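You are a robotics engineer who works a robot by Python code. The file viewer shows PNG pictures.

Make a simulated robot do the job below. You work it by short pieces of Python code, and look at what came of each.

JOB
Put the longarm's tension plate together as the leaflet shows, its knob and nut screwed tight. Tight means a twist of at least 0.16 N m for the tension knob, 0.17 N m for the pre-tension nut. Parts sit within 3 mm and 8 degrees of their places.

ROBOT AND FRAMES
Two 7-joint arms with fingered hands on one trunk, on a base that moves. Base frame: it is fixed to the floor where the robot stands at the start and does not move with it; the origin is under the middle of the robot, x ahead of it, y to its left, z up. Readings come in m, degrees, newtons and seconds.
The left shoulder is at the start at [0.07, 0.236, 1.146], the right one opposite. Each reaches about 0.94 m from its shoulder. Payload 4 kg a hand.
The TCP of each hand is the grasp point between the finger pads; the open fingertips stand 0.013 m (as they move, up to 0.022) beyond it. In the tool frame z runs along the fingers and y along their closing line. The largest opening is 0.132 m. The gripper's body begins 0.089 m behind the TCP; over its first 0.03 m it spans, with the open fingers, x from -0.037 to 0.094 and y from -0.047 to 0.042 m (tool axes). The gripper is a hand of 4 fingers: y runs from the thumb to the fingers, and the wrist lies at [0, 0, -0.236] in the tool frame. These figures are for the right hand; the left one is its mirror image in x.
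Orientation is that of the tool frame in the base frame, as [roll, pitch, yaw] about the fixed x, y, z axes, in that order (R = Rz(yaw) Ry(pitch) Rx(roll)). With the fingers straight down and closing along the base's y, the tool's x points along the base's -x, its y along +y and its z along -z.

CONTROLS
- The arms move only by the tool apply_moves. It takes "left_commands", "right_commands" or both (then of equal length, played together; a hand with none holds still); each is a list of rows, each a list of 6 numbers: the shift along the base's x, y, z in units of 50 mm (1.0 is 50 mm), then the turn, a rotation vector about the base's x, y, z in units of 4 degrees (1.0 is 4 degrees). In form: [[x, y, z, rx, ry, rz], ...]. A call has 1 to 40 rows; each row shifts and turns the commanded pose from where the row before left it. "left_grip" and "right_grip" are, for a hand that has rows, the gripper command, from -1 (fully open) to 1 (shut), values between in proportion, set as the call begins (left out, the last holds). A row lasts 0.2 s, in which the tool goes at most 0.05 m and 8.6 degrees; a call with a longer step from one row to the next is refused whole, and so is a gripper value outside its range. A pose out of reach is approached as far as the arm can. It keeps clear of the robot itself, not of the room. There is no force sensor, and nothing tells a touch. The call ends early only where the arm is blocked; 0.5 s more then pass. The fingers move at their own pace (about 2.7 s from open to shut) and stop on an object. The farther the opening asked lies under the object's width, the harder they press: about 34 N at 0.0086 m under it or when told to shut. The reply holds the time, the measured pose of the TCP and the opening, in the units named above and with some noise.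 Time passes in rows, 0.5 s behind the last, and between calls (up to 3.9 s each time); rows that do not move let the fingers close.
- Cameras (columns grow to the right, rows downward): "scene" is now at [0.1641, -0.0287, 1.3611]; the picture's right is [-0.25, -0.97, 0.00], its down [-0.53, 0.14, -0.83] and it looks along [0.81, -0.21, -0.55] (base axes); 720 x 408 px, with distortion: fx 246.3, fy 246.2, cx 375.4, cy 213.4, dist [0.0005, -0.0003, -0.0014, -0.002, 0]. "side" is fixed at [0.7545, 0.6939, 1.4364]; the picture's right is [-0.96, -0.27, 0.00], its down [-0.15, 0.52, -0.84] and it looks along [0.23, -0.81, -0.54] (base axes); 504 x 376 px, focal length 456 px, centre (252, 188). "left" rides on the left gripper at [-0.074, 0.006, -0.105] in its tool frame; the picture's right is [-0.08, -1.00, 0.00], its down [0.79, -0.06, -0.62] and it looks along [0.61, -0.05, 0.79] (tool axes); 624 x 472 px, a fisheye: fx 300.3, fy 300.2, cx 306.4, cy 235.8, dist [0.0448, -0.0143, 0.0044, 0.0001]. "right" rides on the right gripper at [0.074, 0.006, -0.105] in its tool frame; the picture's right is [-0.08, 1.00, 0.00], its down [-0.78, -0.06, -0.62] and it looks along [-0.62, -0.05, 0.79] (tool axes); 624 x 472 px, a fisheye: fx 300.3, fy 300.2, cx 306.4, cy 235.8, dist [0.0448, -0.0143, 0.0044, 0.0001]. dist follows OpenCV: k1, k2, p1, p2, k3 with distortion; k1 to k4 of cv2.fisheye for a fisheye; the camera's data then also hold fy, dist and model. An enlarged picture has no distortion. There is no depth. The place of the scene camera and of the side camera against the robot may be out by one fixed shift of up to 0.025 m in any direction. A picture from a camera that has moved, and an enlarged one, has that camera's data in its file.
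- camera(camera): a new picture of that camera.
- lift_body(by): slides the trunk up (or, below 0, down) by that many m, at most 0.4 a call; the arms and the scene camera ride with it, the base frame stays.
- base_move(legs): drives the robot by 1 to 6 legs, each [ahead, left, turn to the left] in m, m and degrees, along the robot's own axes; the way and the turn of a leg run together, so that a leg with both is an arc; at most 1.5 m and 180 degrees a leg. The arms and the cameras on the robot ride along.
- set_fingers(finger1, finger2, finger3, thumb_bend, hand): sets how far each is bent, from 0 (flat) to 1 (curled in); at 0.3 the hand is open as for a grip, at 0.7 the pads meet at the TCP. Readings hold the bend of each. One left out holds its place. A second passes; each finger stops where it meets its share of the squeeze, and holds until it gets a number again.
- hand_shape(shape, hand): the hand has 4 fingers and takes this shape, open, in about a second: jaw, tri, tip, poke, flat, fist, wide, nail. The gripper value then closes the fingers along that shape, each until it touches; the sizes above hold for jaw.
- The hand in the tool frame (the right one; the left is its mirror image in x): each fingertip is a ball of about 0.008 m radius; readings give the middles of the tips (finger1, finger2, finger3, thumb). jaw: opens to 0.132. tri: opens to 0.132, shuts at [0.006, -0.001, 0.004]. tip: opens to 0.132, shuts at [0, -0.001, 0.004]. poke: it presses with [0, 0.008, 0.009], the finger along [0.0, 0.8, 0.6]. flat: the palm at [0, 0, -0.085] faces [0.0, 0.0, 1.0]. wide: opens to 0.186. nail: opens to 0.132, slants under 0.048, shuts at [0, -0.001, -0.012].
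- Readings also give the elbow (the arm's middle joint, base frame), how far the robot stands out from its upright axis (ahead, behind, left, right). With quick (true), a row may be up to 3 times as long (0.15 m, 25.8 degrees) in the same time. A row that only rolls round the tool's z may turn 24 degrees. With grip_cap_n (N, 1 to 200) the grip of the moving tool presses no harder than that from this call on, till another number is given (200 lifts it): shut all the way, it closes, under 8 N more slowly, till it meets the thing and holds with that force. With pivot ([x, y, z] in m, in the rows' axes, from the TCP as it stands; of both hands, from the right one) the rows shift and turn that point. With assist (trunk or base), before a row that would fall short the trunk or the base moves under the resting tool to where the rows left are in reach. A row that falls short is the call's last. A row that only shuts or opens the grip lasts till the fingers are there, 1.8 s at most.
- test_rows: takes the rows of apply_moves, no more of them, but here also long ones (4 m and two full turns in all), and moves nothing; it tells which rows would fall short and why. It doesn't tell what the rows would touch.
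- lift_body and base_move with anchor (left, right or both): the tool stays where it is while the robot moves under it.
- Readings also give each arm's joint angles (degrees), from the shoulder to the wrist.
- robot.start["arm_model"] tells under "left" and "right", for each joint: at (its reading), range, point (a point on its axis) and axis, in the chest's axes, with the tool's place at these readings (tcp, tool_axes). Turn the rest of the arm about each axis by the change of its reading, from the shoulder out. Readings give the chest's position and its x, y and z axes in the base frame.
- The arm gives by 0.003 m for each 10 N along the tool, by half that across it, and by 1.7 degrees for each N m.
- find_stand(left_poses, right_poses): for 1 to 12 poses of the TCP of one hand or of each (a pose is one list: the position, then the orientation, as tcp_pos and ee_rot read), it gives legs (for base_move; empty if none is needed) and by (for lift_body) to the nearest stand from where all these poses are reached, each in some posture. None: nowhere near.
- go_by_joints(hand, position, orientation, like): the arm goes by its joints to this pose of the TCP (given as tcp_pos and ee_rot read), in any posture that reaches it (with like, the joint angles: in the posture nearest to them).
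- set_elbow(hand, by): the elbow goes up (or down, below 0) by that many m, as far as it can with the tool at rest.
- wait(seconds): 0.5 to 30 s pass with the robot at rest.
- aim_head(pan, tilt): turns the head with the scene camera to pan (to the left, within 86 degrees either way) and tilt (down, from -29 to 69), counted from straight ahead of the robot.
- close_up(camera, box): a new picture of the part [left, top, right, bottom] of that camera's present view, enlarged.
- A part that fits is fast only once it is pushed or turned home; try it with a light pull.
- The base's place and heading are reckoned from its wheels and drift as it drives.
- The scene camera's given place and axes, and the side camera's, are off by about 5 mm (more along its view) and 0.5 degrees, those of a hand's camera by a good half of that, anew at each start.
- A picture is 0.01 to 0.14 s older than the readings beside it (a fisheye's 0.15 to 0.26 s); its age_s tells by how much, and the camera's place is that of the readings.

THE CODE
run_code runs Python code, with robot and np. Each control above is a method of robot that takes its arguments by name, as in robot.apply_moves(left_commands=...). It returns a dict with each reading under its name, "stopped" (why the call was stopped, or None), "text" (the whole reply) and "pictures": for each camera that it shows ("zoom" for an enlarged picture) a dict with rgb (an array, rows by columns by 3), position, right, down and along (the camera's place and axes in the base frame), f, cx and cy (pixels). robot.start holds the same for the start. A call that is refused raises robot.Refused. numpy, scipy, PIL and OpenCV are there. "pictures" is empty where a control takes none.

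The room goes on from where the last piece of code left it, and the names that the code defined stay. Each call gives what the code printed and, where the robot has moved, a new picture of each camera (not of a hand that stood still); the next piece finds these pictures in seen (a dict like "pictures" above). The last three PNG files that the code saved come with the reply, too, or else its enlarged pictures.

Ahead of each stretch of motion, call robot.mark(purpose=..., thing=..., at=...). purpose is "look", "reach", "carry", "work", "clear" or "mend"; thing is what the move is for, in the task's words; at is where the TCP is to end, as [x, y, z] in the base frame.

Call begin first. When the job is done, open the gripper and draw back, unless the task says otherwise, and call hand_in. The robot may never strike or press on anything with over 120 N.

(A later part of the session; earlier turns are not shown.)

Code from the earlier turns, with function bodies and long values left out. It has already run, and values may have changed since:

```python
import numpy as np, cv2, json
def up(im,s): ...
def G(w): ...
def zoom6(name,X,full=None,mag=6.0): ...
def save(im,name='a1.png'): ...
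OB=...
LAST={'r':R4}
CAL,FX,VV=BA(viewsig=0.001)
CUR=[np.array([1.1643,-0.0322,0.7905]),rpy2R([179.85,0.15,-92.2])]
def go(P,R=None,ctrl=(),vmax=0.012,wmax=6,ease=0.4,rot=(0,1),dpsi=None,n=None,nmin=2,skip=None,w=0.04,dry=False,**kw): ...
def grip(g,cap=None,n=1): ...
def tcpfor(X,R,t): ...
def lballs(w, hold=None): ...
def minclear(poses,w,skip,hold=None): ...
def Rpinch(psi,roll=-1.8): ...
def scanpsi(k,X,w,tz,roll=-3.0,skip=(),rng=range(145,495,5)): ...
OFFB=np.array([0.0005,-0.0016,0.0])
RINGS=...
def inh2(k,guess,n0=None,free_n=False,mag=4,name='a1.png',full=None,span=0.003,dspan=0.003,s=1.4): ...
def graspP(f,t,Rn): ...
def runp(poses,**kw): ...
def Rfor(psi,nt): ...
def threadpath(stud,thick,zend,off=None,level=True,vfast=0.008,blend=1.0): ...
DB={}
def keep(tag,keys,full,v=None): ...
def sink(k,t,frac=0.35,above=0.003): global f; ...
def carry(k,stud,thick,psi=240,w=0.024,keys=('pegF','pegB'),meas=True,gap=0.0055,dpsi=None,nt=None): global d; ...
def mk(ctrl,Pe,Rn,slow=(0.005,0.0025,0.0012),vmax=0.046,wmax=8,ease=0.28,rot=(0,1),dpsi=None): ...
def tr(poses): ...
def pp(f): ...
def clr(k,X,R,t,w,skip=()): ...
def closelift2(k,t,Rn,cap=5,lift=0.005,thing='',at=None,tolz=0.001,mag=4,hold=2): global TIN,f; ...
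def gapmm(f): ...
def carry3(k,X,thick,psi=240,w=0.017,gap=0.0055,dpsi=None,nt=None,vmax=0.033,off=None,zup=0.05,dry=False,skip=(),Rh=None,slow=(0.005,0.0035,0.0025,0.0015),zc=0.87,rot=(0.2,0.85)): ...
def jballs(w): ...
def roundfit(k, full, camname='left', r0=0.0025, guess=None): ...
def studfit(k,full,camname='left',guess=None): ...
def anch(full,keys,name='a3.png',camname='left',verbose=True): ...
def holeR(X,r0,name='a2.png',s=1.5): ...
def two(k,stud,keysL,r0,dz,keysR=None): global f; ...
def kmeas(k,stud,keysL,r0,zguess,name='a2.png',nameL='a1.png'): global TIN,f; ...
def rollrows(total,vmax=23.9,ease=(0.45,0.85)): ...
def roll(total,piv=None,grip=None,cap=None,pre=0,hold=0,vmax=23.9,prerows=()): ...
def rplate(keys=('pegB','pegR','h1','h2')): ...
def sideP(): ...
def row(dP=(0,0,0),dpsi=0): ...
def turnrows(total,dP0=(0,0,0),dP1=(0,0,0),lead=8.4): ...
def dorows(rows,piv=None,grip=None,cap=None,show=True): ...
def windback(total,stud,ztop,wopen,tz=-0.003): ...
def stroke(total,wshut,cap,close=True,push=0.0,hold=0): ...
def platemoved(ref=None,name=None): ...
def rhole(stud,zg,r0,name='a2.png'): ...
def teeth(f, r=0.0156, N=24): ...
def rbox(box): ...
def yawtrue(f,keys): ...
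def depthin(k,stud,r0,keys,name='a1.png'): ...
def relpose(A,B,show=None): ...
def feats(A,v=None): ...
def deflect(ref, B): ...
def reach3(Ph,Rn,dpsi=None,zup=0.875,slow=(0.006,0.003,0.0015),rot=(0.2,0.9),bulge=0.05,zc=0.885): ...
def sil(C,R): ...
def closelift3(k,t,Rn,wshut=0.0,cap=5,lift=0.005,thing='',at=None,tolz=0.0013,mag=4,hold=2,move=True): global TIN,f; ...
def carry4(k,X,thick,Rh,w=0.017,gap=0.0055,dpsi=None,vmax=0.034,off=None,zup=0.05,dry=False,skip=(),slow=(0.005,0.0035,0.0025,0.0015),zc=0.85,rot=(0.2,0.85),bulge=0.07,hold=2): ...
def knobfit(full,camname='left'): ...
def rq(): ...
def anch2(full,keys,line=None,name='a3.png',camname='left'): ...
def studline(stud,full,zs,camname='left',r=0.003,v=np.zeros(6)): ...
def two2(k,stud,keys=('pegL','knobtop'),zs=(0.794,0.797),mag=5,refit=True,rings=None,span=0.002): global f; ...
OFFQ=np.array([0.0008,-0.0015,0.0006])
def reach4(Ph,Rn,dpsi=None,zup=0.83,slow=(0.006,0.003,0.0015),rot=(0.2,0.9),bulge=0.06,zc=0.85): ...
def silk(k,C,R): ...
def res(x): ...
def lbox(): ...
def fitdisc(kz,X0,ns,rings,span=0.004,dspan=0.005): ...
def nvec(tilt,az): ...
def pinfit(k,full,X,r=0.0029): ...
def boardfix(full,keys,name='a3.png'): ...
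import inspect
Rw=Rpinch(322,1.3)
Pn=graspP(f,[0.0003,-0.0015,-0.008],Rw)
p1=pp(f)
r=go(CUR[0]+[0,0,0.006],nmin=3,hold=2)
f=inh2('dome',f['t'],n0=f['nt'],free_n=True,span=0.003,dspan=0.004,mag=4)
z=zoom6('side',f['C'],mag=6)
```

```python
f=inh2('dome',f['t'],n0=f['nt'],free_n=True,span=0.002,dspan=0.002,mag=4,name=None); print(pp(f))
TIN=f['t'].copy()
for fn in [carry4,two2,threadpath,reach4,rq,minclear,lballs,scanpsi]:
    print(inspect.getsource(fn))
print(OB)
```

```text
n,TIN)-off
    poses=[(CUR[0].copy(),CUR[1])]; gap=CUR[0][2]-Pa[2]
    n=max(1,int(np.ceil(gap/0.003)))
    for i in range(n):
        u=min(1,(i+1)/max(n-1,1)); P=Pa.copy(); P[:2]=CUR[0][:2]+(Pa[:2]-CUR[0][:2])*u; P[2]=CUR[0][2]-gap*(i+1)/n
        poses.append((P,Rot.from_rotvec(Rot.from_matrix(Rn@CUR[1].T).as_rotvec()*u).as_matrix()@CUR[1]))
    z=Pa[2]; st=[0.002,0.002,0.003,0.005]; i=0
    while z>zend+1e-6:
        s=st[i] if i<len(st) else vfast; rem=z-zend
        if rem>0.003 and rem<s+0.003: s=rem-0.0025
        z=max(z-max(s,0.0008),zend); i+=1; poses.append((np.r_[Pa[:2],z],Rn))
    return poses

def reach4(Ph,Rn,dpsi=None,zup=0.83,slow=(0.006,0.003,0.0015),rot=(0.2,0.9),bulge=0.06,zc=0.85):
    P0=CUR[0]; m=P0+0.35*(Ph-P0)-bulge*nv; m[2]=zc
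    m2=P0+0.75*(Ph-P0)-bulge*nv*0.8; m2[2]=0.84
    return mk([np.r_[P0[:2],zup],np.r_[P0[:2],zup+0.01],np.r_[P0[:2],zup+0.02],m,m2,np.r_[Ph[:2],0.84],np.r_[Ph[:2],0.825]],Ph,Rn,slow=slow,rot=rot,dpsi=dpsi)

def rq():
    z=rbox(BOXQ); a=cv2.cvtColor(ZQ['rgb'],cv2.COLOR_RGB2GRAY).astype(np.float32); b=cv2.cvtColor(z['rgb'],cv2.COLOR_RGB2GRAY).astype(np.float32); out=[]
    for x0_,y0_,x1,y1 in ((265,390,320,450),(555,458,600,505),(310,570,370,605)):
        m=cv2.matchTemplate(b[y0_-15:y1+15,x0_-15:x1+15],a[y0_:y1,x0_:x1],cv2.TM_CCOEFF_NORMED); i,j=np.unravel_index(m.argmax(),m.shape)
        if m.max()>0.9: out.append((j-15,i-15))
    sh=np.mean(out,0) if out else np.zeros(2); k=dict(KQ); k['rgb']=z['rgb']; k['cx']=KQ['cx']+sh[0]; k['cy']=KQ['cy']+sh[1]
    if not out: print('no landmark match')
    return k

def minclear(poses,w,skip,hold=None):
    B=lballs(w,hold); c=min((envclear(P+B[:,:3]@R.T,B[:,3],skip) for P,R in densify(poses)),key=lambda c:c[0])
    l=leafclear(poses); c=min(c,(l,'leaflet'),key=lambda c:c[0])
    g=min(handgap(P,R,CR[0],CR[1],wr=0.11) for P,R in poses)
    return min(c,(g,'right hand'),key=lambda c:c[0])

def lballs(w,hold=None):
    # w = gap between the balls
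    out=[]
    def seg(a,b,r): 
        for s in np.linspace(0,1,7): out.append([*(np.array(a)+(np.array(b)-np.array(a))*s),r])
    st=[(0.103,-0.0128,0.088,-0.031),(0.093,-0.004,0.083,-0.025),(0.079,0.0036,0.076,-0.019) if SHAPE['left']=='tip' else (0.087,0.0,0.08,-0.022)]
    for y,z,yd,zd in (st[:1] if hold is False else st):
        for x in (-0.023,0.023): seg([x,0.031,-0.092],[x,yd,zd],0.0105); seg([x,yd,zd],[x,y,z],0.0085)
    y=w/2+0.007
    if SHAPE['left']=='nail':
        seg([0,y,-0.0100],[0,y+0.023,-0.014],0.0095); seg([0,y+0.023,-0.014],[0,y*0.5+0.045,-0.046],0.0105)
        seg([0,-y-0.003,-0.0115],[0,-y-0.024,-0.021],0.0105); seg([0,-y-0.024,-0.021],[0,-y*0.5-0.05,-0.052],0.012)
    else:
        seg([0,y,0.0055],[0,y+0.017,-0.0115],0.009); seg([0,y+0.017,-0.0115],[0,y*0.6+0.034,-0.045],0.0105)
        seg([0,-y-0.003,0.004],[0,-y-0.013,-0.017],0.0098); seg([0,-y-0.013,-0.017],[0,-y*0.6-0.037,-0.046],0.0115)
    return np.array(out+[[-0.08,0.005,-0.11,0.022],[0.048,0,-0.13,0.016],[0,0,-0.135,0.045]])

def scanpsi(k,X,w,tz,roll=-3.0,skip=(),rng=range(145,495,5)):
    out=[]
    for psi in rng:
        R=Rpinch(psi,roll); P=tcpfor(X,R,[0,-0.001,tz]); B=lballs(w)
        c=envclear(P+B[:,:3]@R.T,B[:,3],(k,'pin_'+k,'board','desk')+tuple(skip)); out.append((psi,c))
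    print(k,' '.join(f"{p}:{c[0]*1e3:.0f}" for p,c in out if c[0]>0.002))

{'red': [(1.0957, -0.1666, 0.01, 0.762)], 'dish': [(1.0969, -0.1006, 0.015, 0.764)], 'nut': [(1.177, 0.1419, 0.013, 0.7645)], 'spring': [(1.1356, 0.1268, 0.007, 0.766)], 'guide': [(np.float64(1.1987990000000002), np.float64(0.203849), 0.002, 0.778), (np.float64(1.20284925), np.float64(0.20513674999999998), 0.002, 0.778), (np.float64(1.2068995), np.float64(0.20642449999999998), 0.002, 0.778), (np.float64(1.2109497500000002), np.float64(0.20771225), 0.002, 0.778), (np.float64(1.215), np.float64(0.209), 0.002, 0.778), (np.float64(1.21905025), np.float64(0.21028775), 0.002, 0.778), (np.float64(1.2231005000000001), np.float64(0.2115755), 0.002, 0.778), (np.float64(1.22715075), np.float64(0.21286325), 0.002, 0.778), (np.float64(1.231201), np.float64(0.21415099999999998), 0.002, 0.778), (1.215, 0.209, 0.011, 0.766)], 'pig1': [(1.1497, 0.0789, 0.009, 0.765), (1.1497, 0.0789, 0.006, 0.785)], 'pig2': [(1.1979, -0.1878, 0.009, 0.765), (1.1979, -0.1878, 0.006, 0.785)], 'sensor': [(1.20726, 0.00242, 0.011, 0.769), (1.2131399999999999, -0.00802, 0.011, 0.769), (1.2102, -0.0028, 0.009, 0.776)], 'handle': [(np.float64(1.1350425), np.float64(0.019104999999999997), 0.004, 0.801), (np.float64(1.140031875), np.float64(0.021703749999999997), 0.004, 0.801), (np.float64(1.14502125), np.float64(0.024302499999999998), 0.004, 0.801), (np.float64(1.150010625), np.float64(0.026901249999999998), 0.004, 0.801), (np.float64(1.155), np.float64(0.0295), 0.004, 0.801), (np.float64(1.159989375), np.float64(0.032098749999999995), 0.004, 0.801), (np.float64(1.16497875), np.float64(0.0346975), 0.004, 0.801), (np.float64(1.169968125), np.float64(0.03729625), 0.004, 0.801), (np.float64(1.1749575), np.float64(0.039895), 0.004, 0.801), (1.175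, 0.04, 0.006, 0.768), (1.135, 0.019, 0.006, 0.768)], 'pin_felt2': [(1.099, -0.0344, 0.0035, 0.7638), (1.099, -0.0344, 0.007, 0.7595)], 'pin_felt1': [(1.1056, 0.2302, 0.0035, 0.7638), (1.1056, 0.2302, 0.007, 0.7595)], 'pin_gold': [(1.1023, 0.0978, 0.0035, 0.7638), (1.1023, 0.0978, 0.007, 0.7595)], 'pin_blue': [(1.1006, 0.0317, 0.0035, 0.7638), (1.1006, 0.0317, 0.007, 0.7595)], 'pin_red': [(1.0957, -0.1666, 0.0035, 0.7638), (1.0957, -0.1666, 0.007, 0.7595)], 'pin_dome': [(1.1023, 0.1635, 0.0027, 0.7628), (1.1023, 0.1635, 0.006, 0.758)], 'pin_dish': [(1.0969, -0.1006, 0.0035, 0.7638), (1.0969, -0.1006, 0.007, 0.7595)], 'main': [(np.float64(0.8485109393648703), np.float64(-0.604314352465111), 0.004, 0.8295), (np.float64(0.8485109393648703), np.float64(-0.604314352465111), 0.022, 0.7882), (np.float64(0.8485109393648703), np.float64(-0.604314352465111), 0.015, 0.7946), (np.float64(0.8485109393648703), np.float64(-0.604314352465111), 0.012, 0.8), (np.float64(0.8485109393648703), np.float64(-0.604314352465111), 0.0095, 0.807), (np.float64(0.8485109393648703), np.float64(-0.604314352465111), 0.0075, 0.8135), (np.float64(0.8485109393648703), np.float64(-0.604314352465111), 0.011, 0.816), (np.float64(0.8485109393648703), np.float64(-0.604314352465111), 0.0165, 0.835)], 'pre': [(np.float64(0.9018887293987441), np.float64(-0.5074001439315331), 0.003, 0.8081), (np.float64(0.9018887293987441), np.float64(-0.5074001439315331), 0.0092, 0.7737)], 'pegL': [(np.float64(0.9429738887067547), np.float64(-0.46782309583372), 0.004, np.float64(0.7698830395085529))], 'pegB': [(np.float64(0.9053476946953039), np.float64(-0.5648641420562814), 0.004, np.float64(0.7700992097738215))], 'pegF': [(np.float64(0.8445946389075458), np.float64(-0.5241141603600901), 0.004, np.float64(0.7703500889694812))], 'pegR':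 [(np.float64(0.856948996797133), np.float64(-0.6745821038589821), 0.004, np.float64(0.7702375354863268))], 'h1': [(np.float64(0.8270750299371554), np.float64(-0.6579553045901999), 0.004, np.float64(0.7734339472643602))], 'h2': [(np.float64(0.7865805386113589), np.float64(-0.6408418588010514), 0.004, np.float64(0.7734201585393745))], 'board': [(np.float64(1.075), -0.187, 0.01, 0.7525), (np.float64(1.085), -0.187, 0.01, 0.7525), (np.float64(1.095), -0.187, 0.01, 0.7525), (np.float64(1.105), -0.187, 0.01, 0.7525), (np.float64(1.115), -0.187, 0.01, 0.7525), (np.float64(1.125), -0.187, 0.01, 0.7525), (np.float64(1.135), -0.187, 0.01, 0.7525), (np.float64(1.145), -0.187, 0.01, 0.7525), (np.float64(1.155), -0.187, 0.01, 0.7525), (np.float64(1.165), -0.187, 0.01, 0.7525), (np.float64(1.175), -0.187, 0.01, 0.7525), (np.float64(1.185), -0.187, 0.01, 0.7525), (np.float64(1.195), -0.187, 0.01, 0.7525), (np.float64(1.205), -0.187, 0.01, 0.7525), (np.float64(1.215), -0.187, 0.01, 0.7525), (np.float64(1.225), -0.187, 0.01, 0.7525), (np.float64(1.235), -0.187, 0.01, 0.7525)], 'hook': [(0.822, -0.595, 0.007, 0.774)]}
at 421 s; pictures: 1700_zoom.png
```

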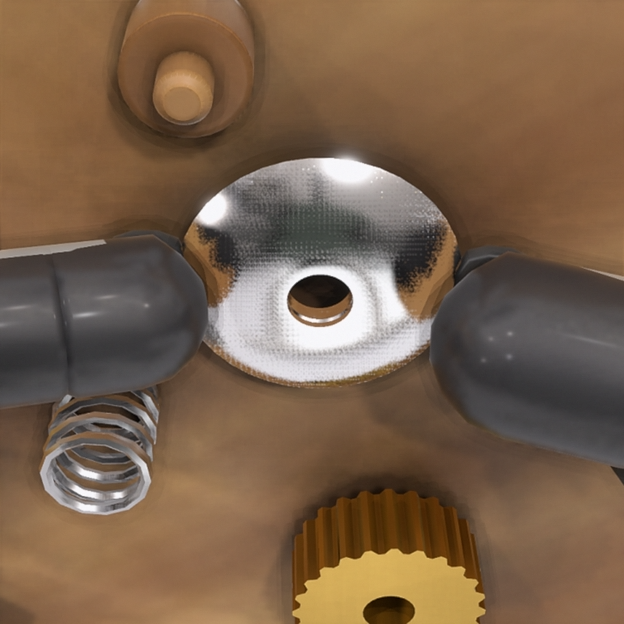

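```python
print(f['t'],pp(f),np.degrees(f['nt'][:2]))
```

```text
[ 0.001  -0.0007 -0.0072] 5.211335593977597 [ 1.7934 -2.2165]
at 421 s; pictures: none, as the robot has not moved
```

```python
Rh=Rpinch(240,0.0)
poses=carry4('dome',FX['pre'],0.002,Rh,w=0.026,off=OFFQ,skip=('pre','spring'),bulge=0.09,dry=True,vmax=0.032)
print(np.array([p[0] for p in poses]).round(3)[:8])
```

```text
33 (0.0149, 'pin_gold') leaflet 0.082 every row is in reach
[[1.128 0.162 0.751]
 [1.128 0.162 0.757]
 [1.127 0.16  0.77 ]
 [1.121 0.152 0.785]
 [1.109 0.134 0.797]
 [1.094 0.108 0.805]
 [1.078 0.081 0.811]
 [1.064 0.054 0.816]]
at 421 s; pictures: scene, side
```

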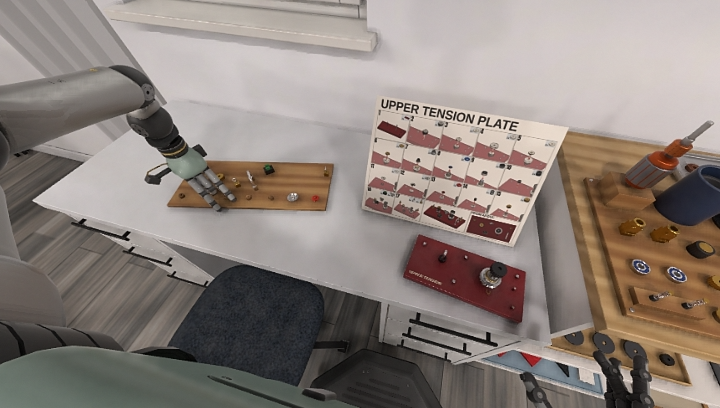

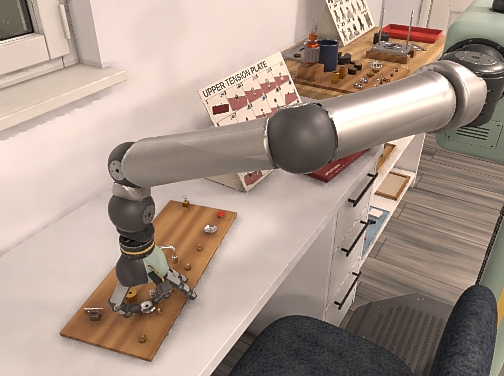

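```python
r=runp(poses,hold=2)
a,b=two2('dome','pre',zs=None)
print(np.degrees(f['n'][:2]))
```

```text
rows 34 t 428.2 stopped None P [ 0.9023 -0.5051  0.8083] err mm [ 1.3  -1.32  0.48] rpy [-179.85   -0.18 -119.72] w 0.0224 tips [-0.0004, 0.0189, -0.0108] [-0.0001, -0.0217, -0.0119] q [104.5, -0.3, -111.4, 98.5, -66.5, 11.0, -6.9]
dome in tool [ 0.0005 -0.0014 -0.0084] tilt deg (x,y) [ 0.7 -2.3] world n [ 1.6 -1.6] C [ 0.9033 -0.5062  0.8168] score 1.1
anchor [-0.66 -2.68  0.04] [-0.01  0.01  0.02] res [0.3 0.3]
left [ 0.72 -1.5   8.69] both [ 0.29 -1.55  7.91] [0.0005, 0.0005] p 5.65 OFF [ 0.44 -4.01  0.15]
[ 1.5799 -1.5576]
at 428 s; pictures: scene, right, left, side, a1.png, a3.png, a2.png
```

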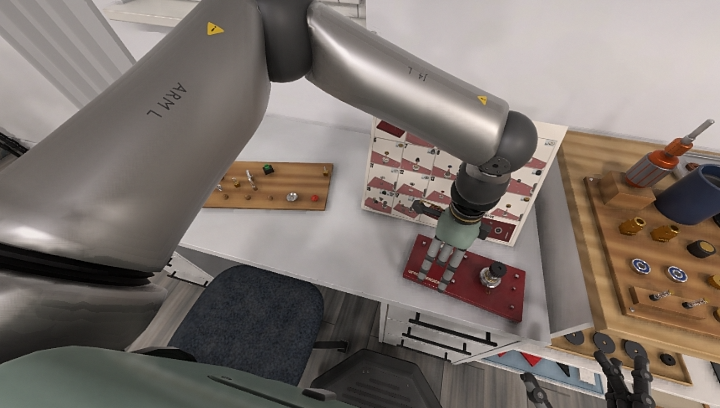

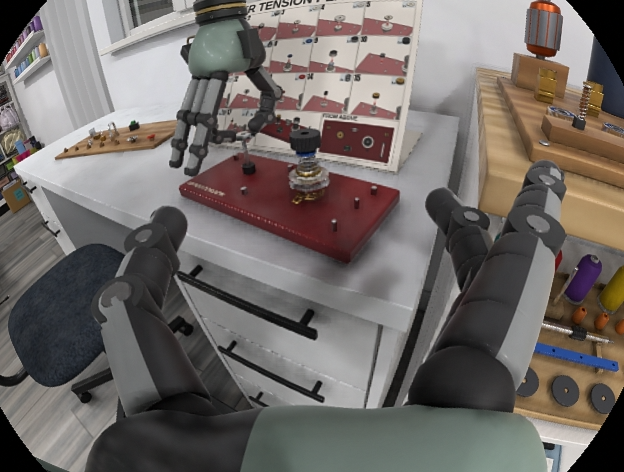

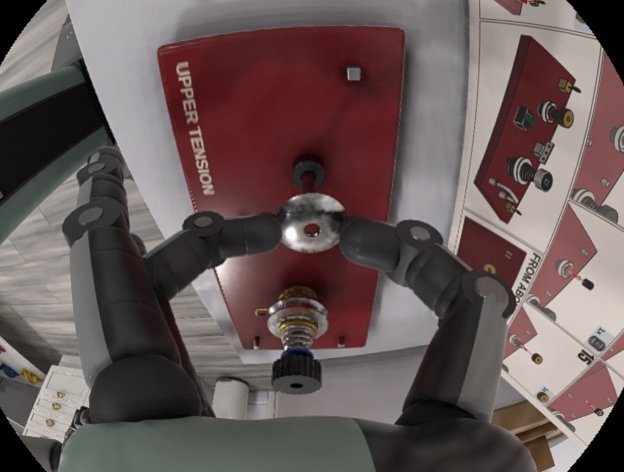

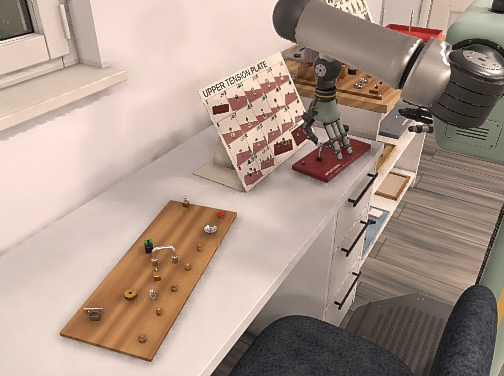

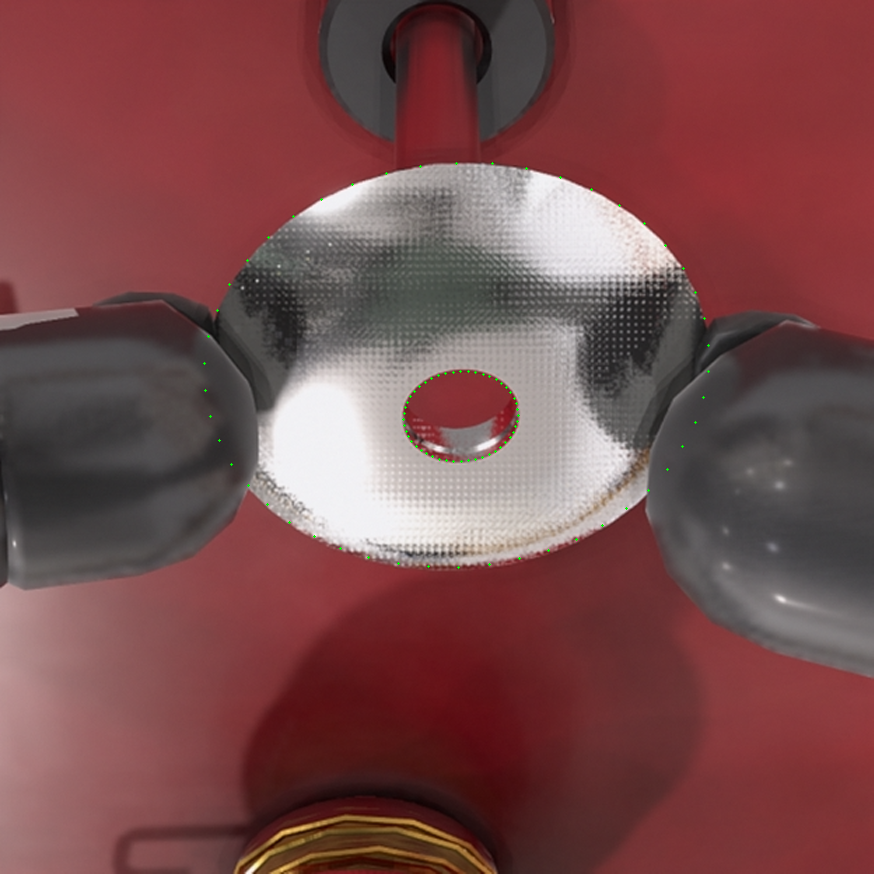

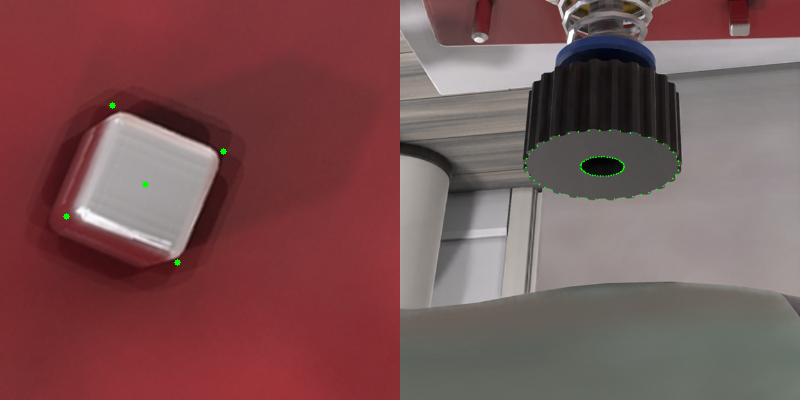

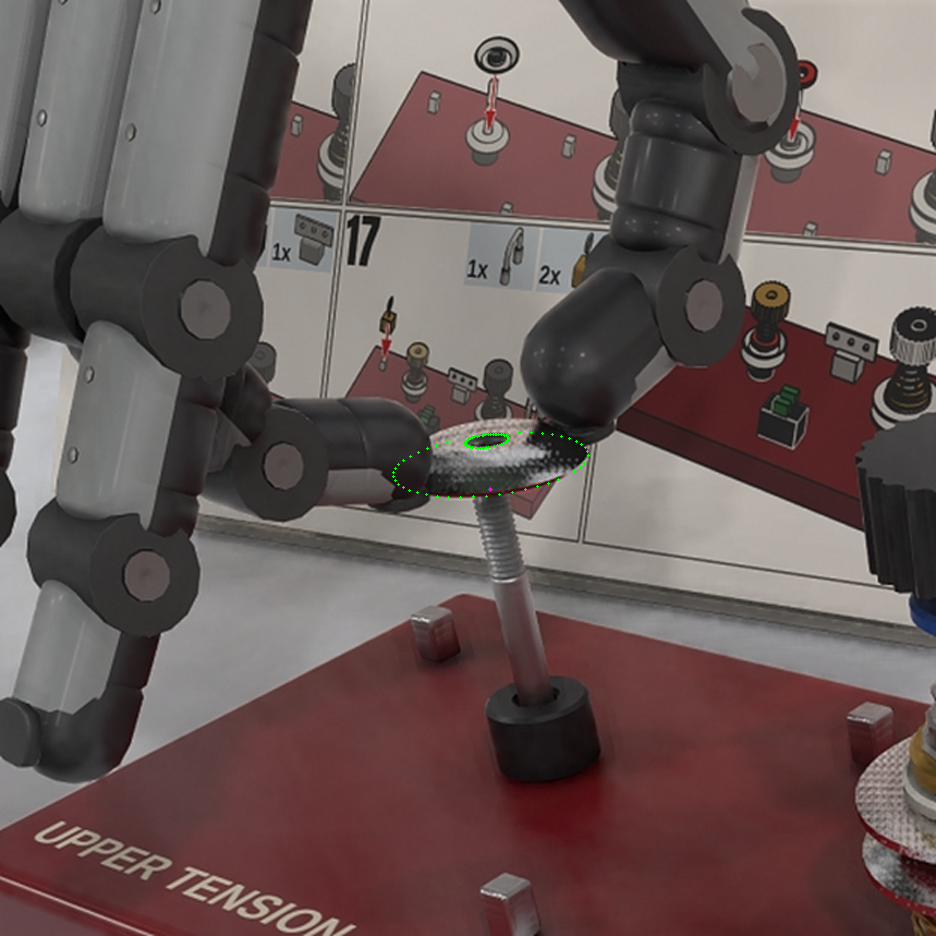

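```python
a,b=two2('dome','pre',zs=None)
TIN=f['t'].copy(); print(TIN,np.degrees(f['n'][:2]))
```

```text
dome in tool [ 0.0007 -0.0015 -0.0081] tilt deg (x,y) [ 0.5 -2. ] world n [ 1.5 -1.2] C [ 0.9032 -0.5064  0.8165] score 1.09
anchor [-0.67 -2.68  0.05] [-0.01  0.01  0.02] res [0.3 0.2]
left [ 0.63 -1.69  8.38] both [ 0.3  -1.5   7.95] [0.0005, 0.0005] p 5.62 OFF [ 0.47 -3.89  0.33]
[ 0.0007 -0.0015 -0.0081] [ 1.4653 -1.204 ]
at 428 s; pictures: a1.png, a3.png, a2.png
```

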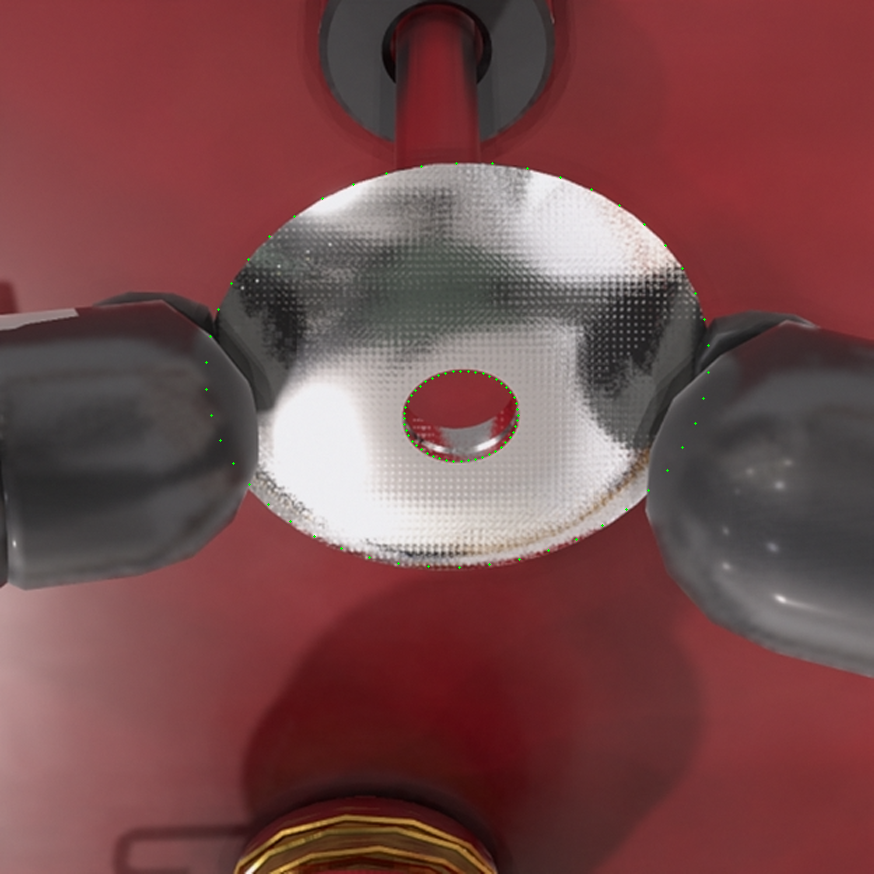

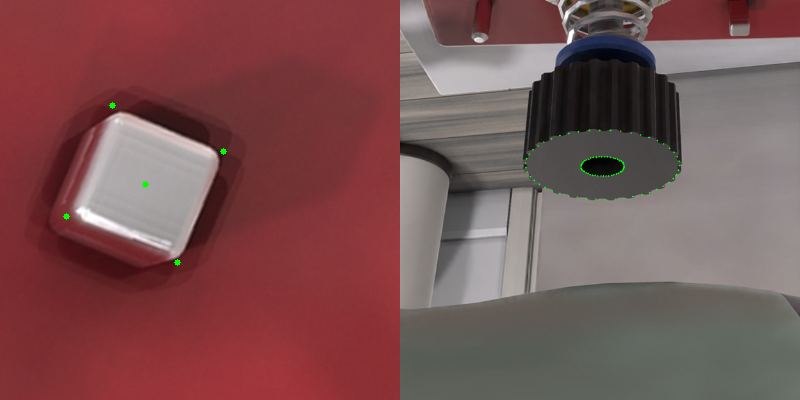

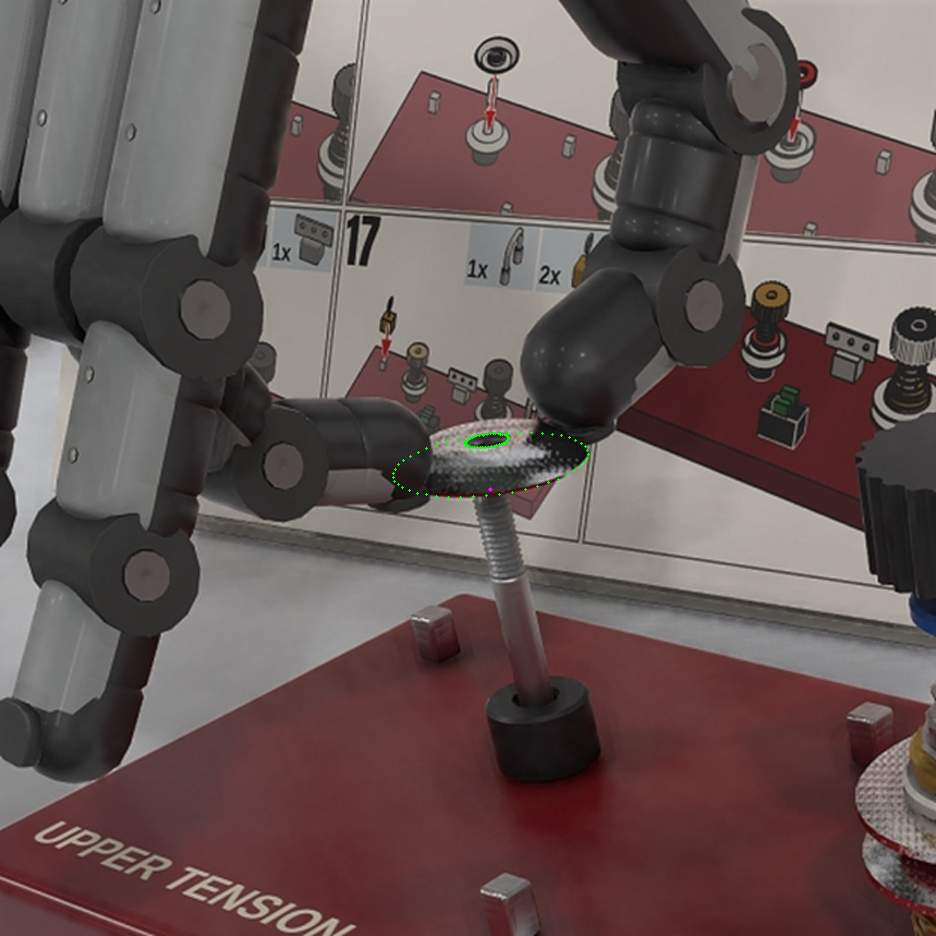

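```python
Pa=tcpfor(FX['pre']+[0,0,0.0035],CUR[1],TIN)-OFFQ; print(Pa-CUR[0])
r=go(Pa,nmin=3,hold=1)
a,b=two2('dome','pre',zs=None)
```

```text
[-0.0008 -0.0008 -0.0049]
rows 4 t 429.1 stopped None P [ 0.9024 -0.5055  0.8038] err mm [ 2.17 -0.94  0.9 ] rpy [-179.89   -0.17 -119.79] w 0.0224 tips [-0.0004, 0.0189, -0.0108] [-0.0001, -0.0217, -0.0119] q [104.1, -0.5, -111.6, 98.3, -66.3, 10.6, -6.9]
dome in tool [ 0.0008 -0.0015 -0.008 ] tilt deg (x,y) [ 0.5 -2.1] world n [ 1.5 -1.2] C [ 0.9032 -0.5069  0.8118] score 1.04
anchor [-1.11 -1.08 -0.59] [0.   0.02 0.03] res [0.5 0.4]
left [ 0.23 -0.54  3.12] both [-0.03 -0.37  2.79] [0.0004, 0.0004] p 5.59 OFF [ 0.93 -1.91  0.16]
at 429 s; pictures: scene, left, side, a1.png, a3.png, a2.png
```

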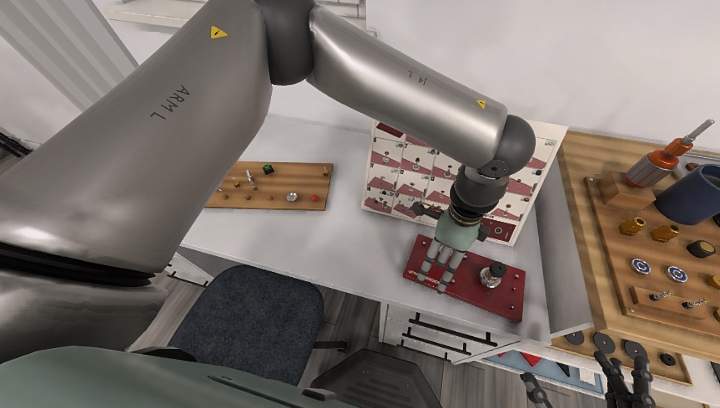

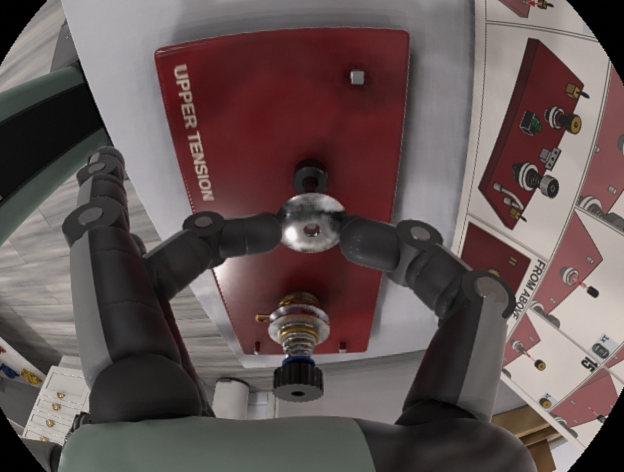

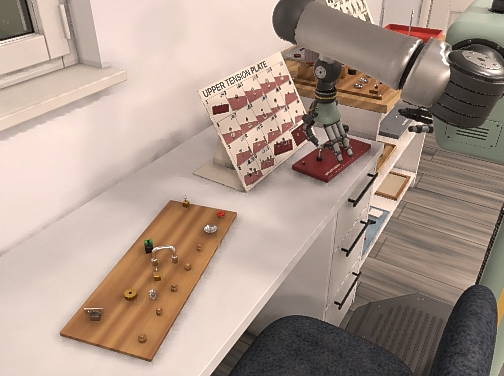

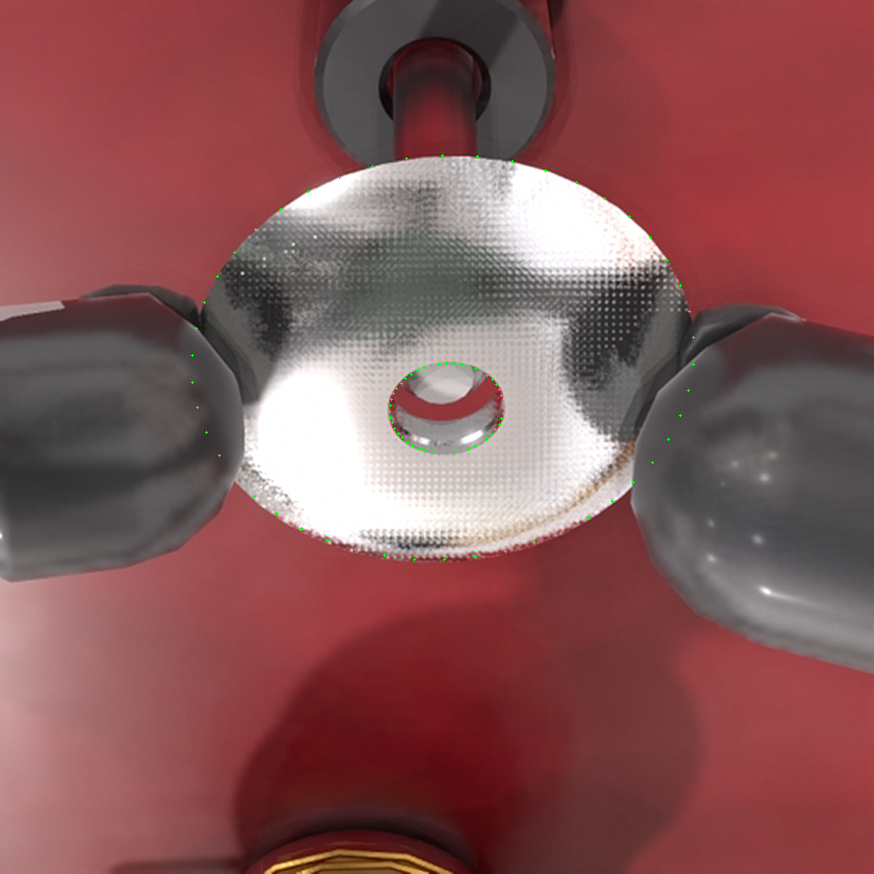

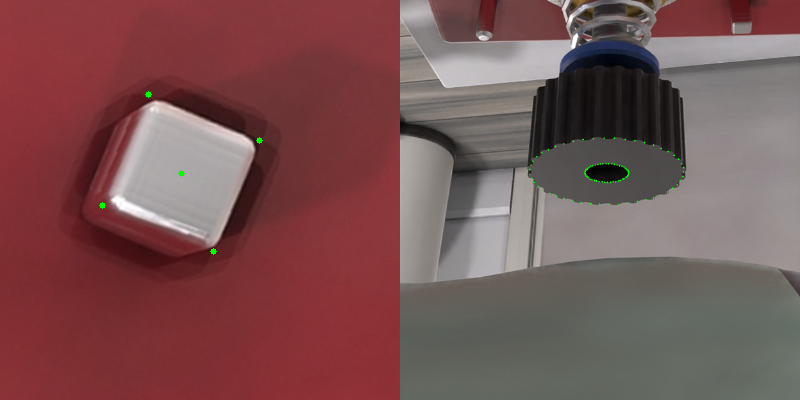

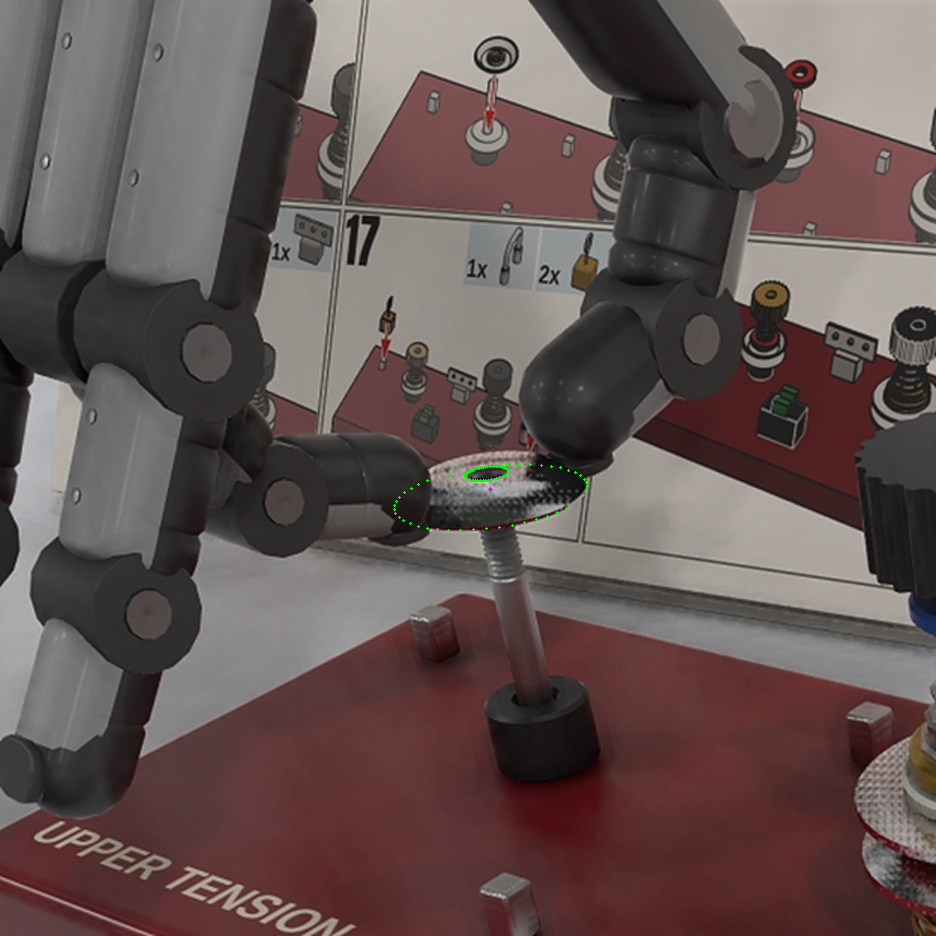

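```python
print(LAST['r']['left_fingertips'])
TIN=f['t'].copy()
zend=CUR[0][2]-(FX['pre'][2]+0.003-0.7762); print(zend)
robot.mark(purpose='carry',thing='dome disc down the pre-tension stud',at=[float(CUR[0][0]),float(CUR[0][1]),float(zend)])
poses=[(CUR[0].copy(),CUR[1])]
P=CUR[0]+[0,0.0002,0]
steps=[0.002,0.002,0.002,0.004,0.007,0.008,0.006]
steps.append(CUR[0][2]-sum(steps)-zend-0.001); steps.append(0.001); print(steps)
for s in steps: P=P-[0,0,s]; poses.append((P.copy(),CUR[1]))
print(minclear(poses,0.026,('pre',)))
r=runp(poses,hold=1)
f=inh2('dome',TIN,n0=f['nt'],free_n=True,span=0.002,mag=5); save(up(rq()['rgb'],1.5),'a2.png')
```

```text
[[-0.0233, 0.087, -0.001], [-0.0004, 0.0189, -0.0108], [0.0234, 0.0888, -0.0015], [-0.0001, -0.0217, -0.0119]]
0.7679839850437908
[0.002, 0.002, 0.002, 0.004, 0.007, 0.008, 0.006, np.float64(0.002944437290091418), 0.001]
(-0.0018, 'plate')
rows 10 t 431.2 stopped None P [ 0.9021 -0.5054  0.7674] err mm [ 1.87 -1.05 -0.54] rpy [-179.81   -0.17 -119.72] w 0.0221 tips [-0.0002, 0.0179, -0.0106] [0.0001, -0.0211, -0.0138] q [100.8, -1.7, -115.1, 96.6, -63.4, 7.6, -7.6]
dome in tool [ 0.0014 -0.001  -0.0077] tilt deg (x,y) [ 2.2 -2.4] world n [ 0.9 -2.9] C [ 0.9022 -0.507   0.7752] score 0.89
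at 431 s; pictures: scene, right, left, side, a1.png, a2.png
```

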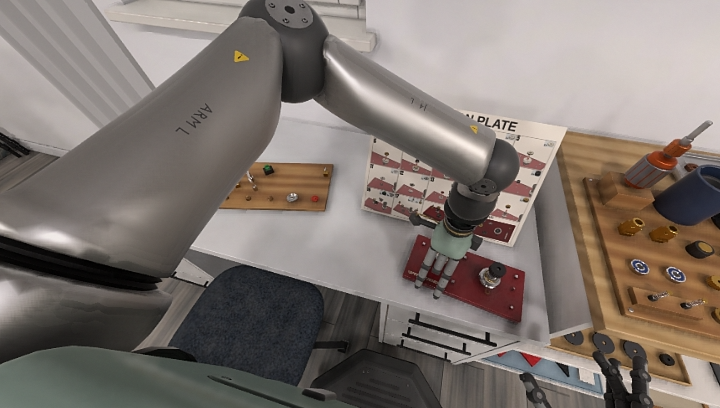

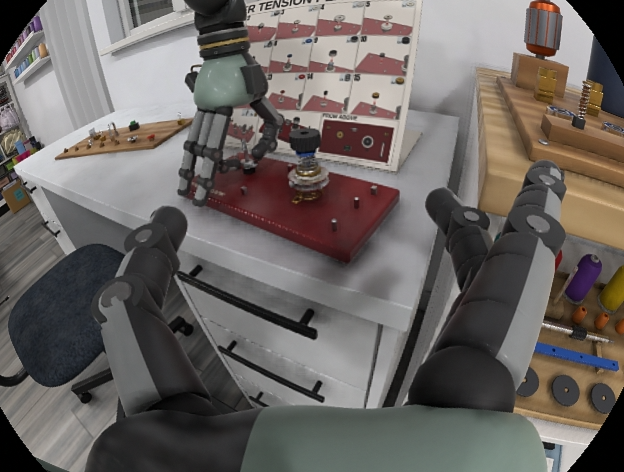

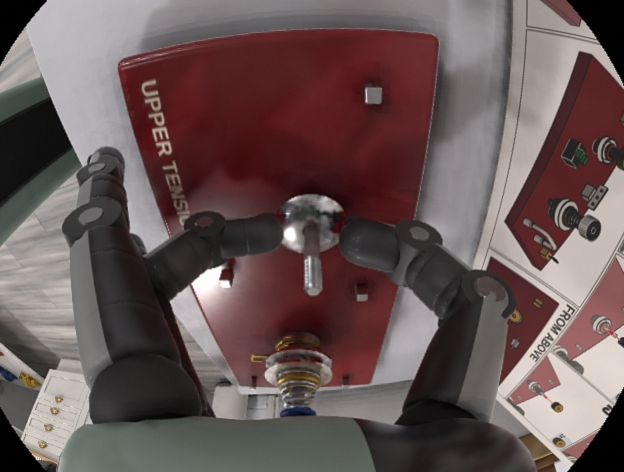

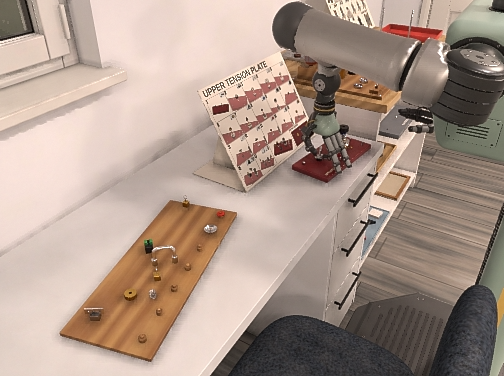

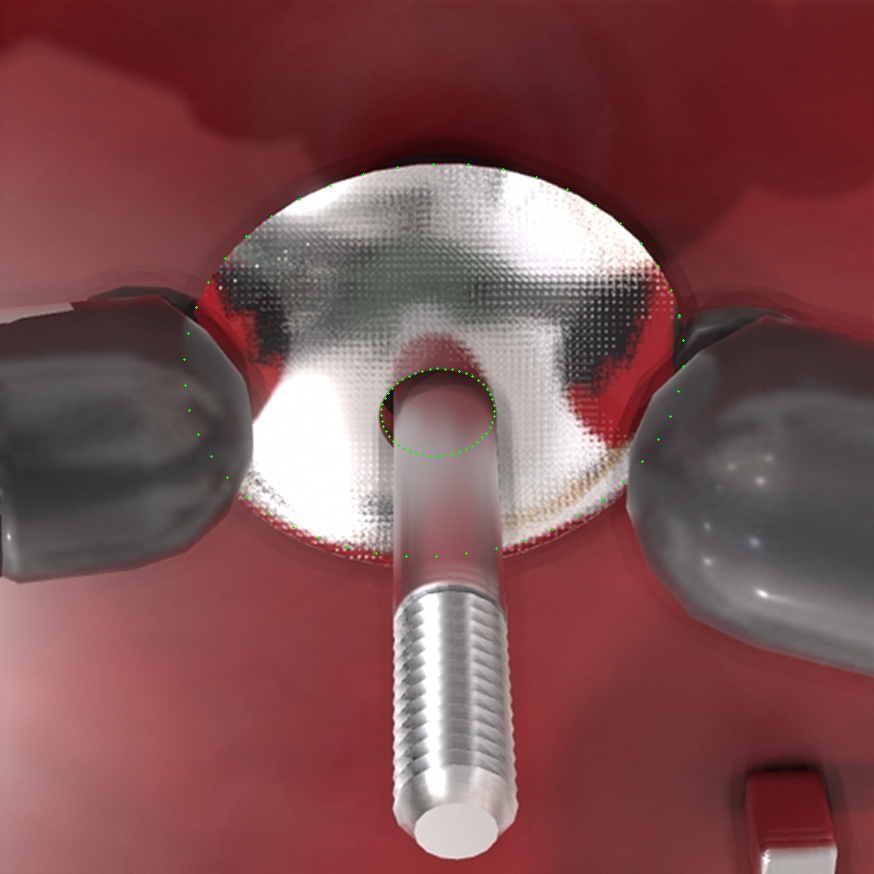

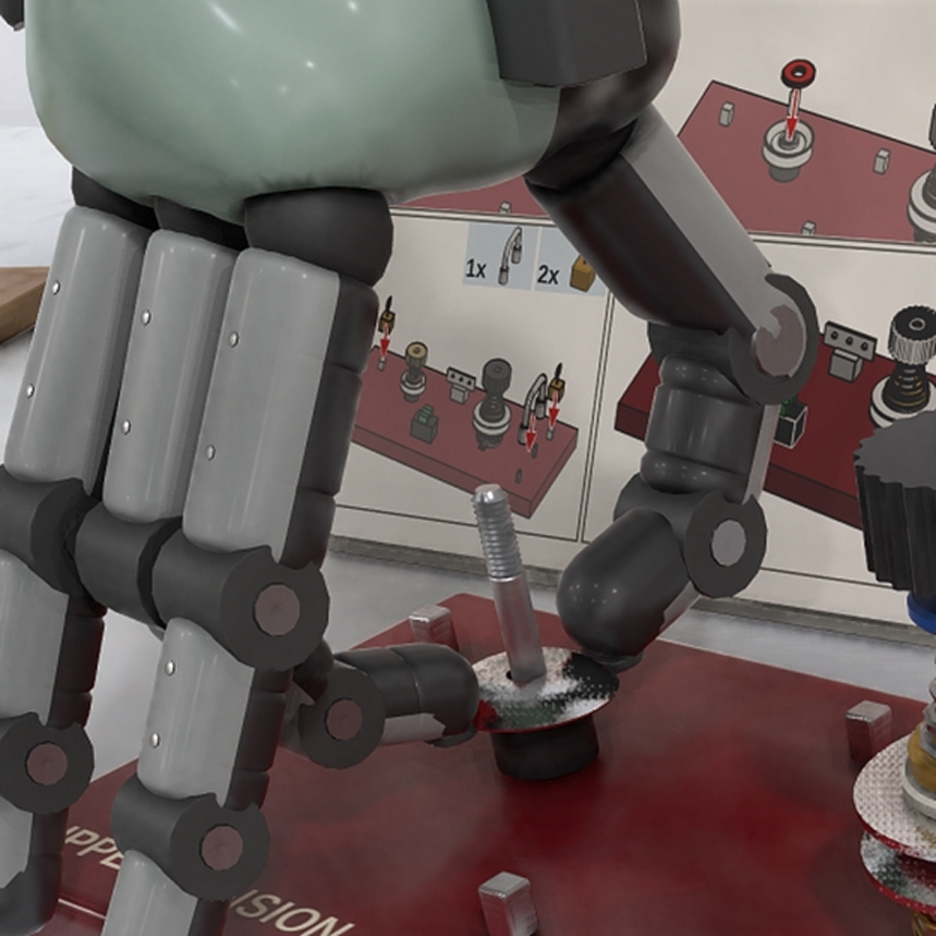

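```python
OB['pre']=[(FX['pre'][0],FX['pre'][1],0.003,0.8081),(FX['pre'][0],FX['pre'][1],0.0153,0.772),(FX['pre'][0],FX['pre'][1],0.0095,0.775)]
RINGS['dish']=[(0.0034,-0.0036,0.5),(0.0149,-0.0003,1)]
Xd=np.array([1.0964,-0.1007,0.7626])
Rw=Rpinch(270,0.0); TDI=np.array([0.0003,-0.0012,-0.0063])
Pg=tcpfor(Xd,Rw,TDI)-OFFB; print(Pg)
Ph=Pg+[0,0.0,0.010]
poses=reach4(Ph,Rw,bulge=0.06)
poses=[poses[0],poses[0]]+poses
print(len(poses),minclear(poses[3:],0.044,('dish','pin_dish','plate')),tr(poses))
print(np.array([p[0] for p in poses]).round(3)[:9])
```

```text
[ 1.0947 -0.0988  0.7563]
21 (0.0154, 'pre') every row is in reach
[[ 0.9   -0.504  0.768]
 [ 0.9   -0.504  0.768]
 [ 0.9   -0.504  0.768]
 [ 0.9   -0.504  0.78 ]
 [ 0.9   -0.504  0.805]
 [ 0.904 -0.483  0.832]
 [ 0.914 -0.442  0.841]
 [ 0.927 -0.4    0.843]
 [ 0.942 -0.359  0.844]]
at 431 s; pictures: scene, side
```

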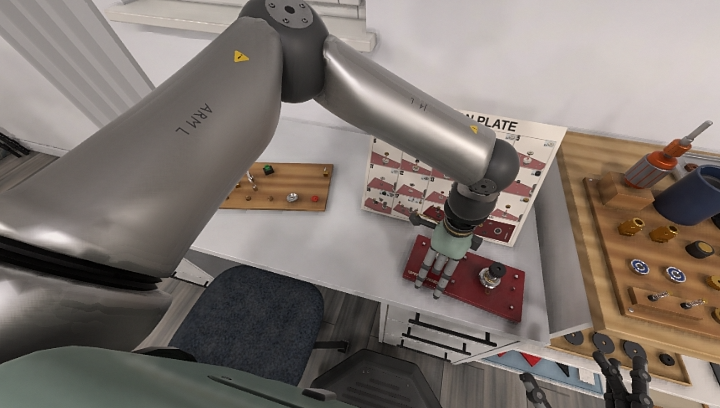

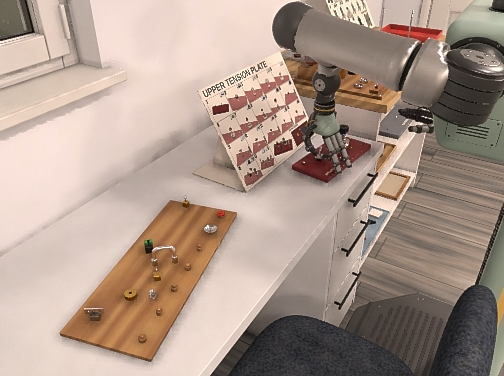

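```python
robot.mark(purpose='clear',thing='dome disc',at=[float(x) for x in CUR[0]])
r=grip(G(0.042),n=1)
save(up(rq()['rgb'],1.5),'a3.png')
robot.mark(purpose='reach',thing='dish disc',at=[float(x) for x in Pg])
r=runp(poses[2:],hold=2)
f=inh2('dish',TDI+[0,0,0.010],span=0.004,dspan=0.003,mag=4,name='a1.png')
print('to grasp',((graspP(f,TDI,Rw)-Pg)*1e3).round(1))
DB['dishhover']=f['kz'] if isinstance(DB,dict) else None
save(up(rq()['rgb'],1.5),'a2.png')
```

```text
t 433.2 stopped None w 0.0401 tips [-0.0002, 0.029, -0.0104] [-0.0003, -0.0312, -0.0121] [0.9014, -0.5047, 0.7672] [-179.8, -0.2, -119.7]
rows 20 t 437.9 stopped None P [ 1.097  -0.1011  0.7657] err mm [ 2.33 -2.27 -0.58] rpy [-179.91    0.07  -89.95] w 0.0406 tips [-0.0002, 0.029, -0.0104] [-0.0003, -0.0312, -0.0121] q [105.5, 53.5, -125.7, 94.8, -66.1, 7.0, -35.6]
dish in tool [ 0.0021 -0.0006  0.0024] tilt deg (x,y) [-0.1 -0.1] world n [0. 0.] C [ 1.0977 -0.1032  0.7633] score 1.02
to grasp [-0.5 -1.8  1.3]
at 438 s; pictures: scene, right, left, side, a3.png, a1.png, a2.png
```

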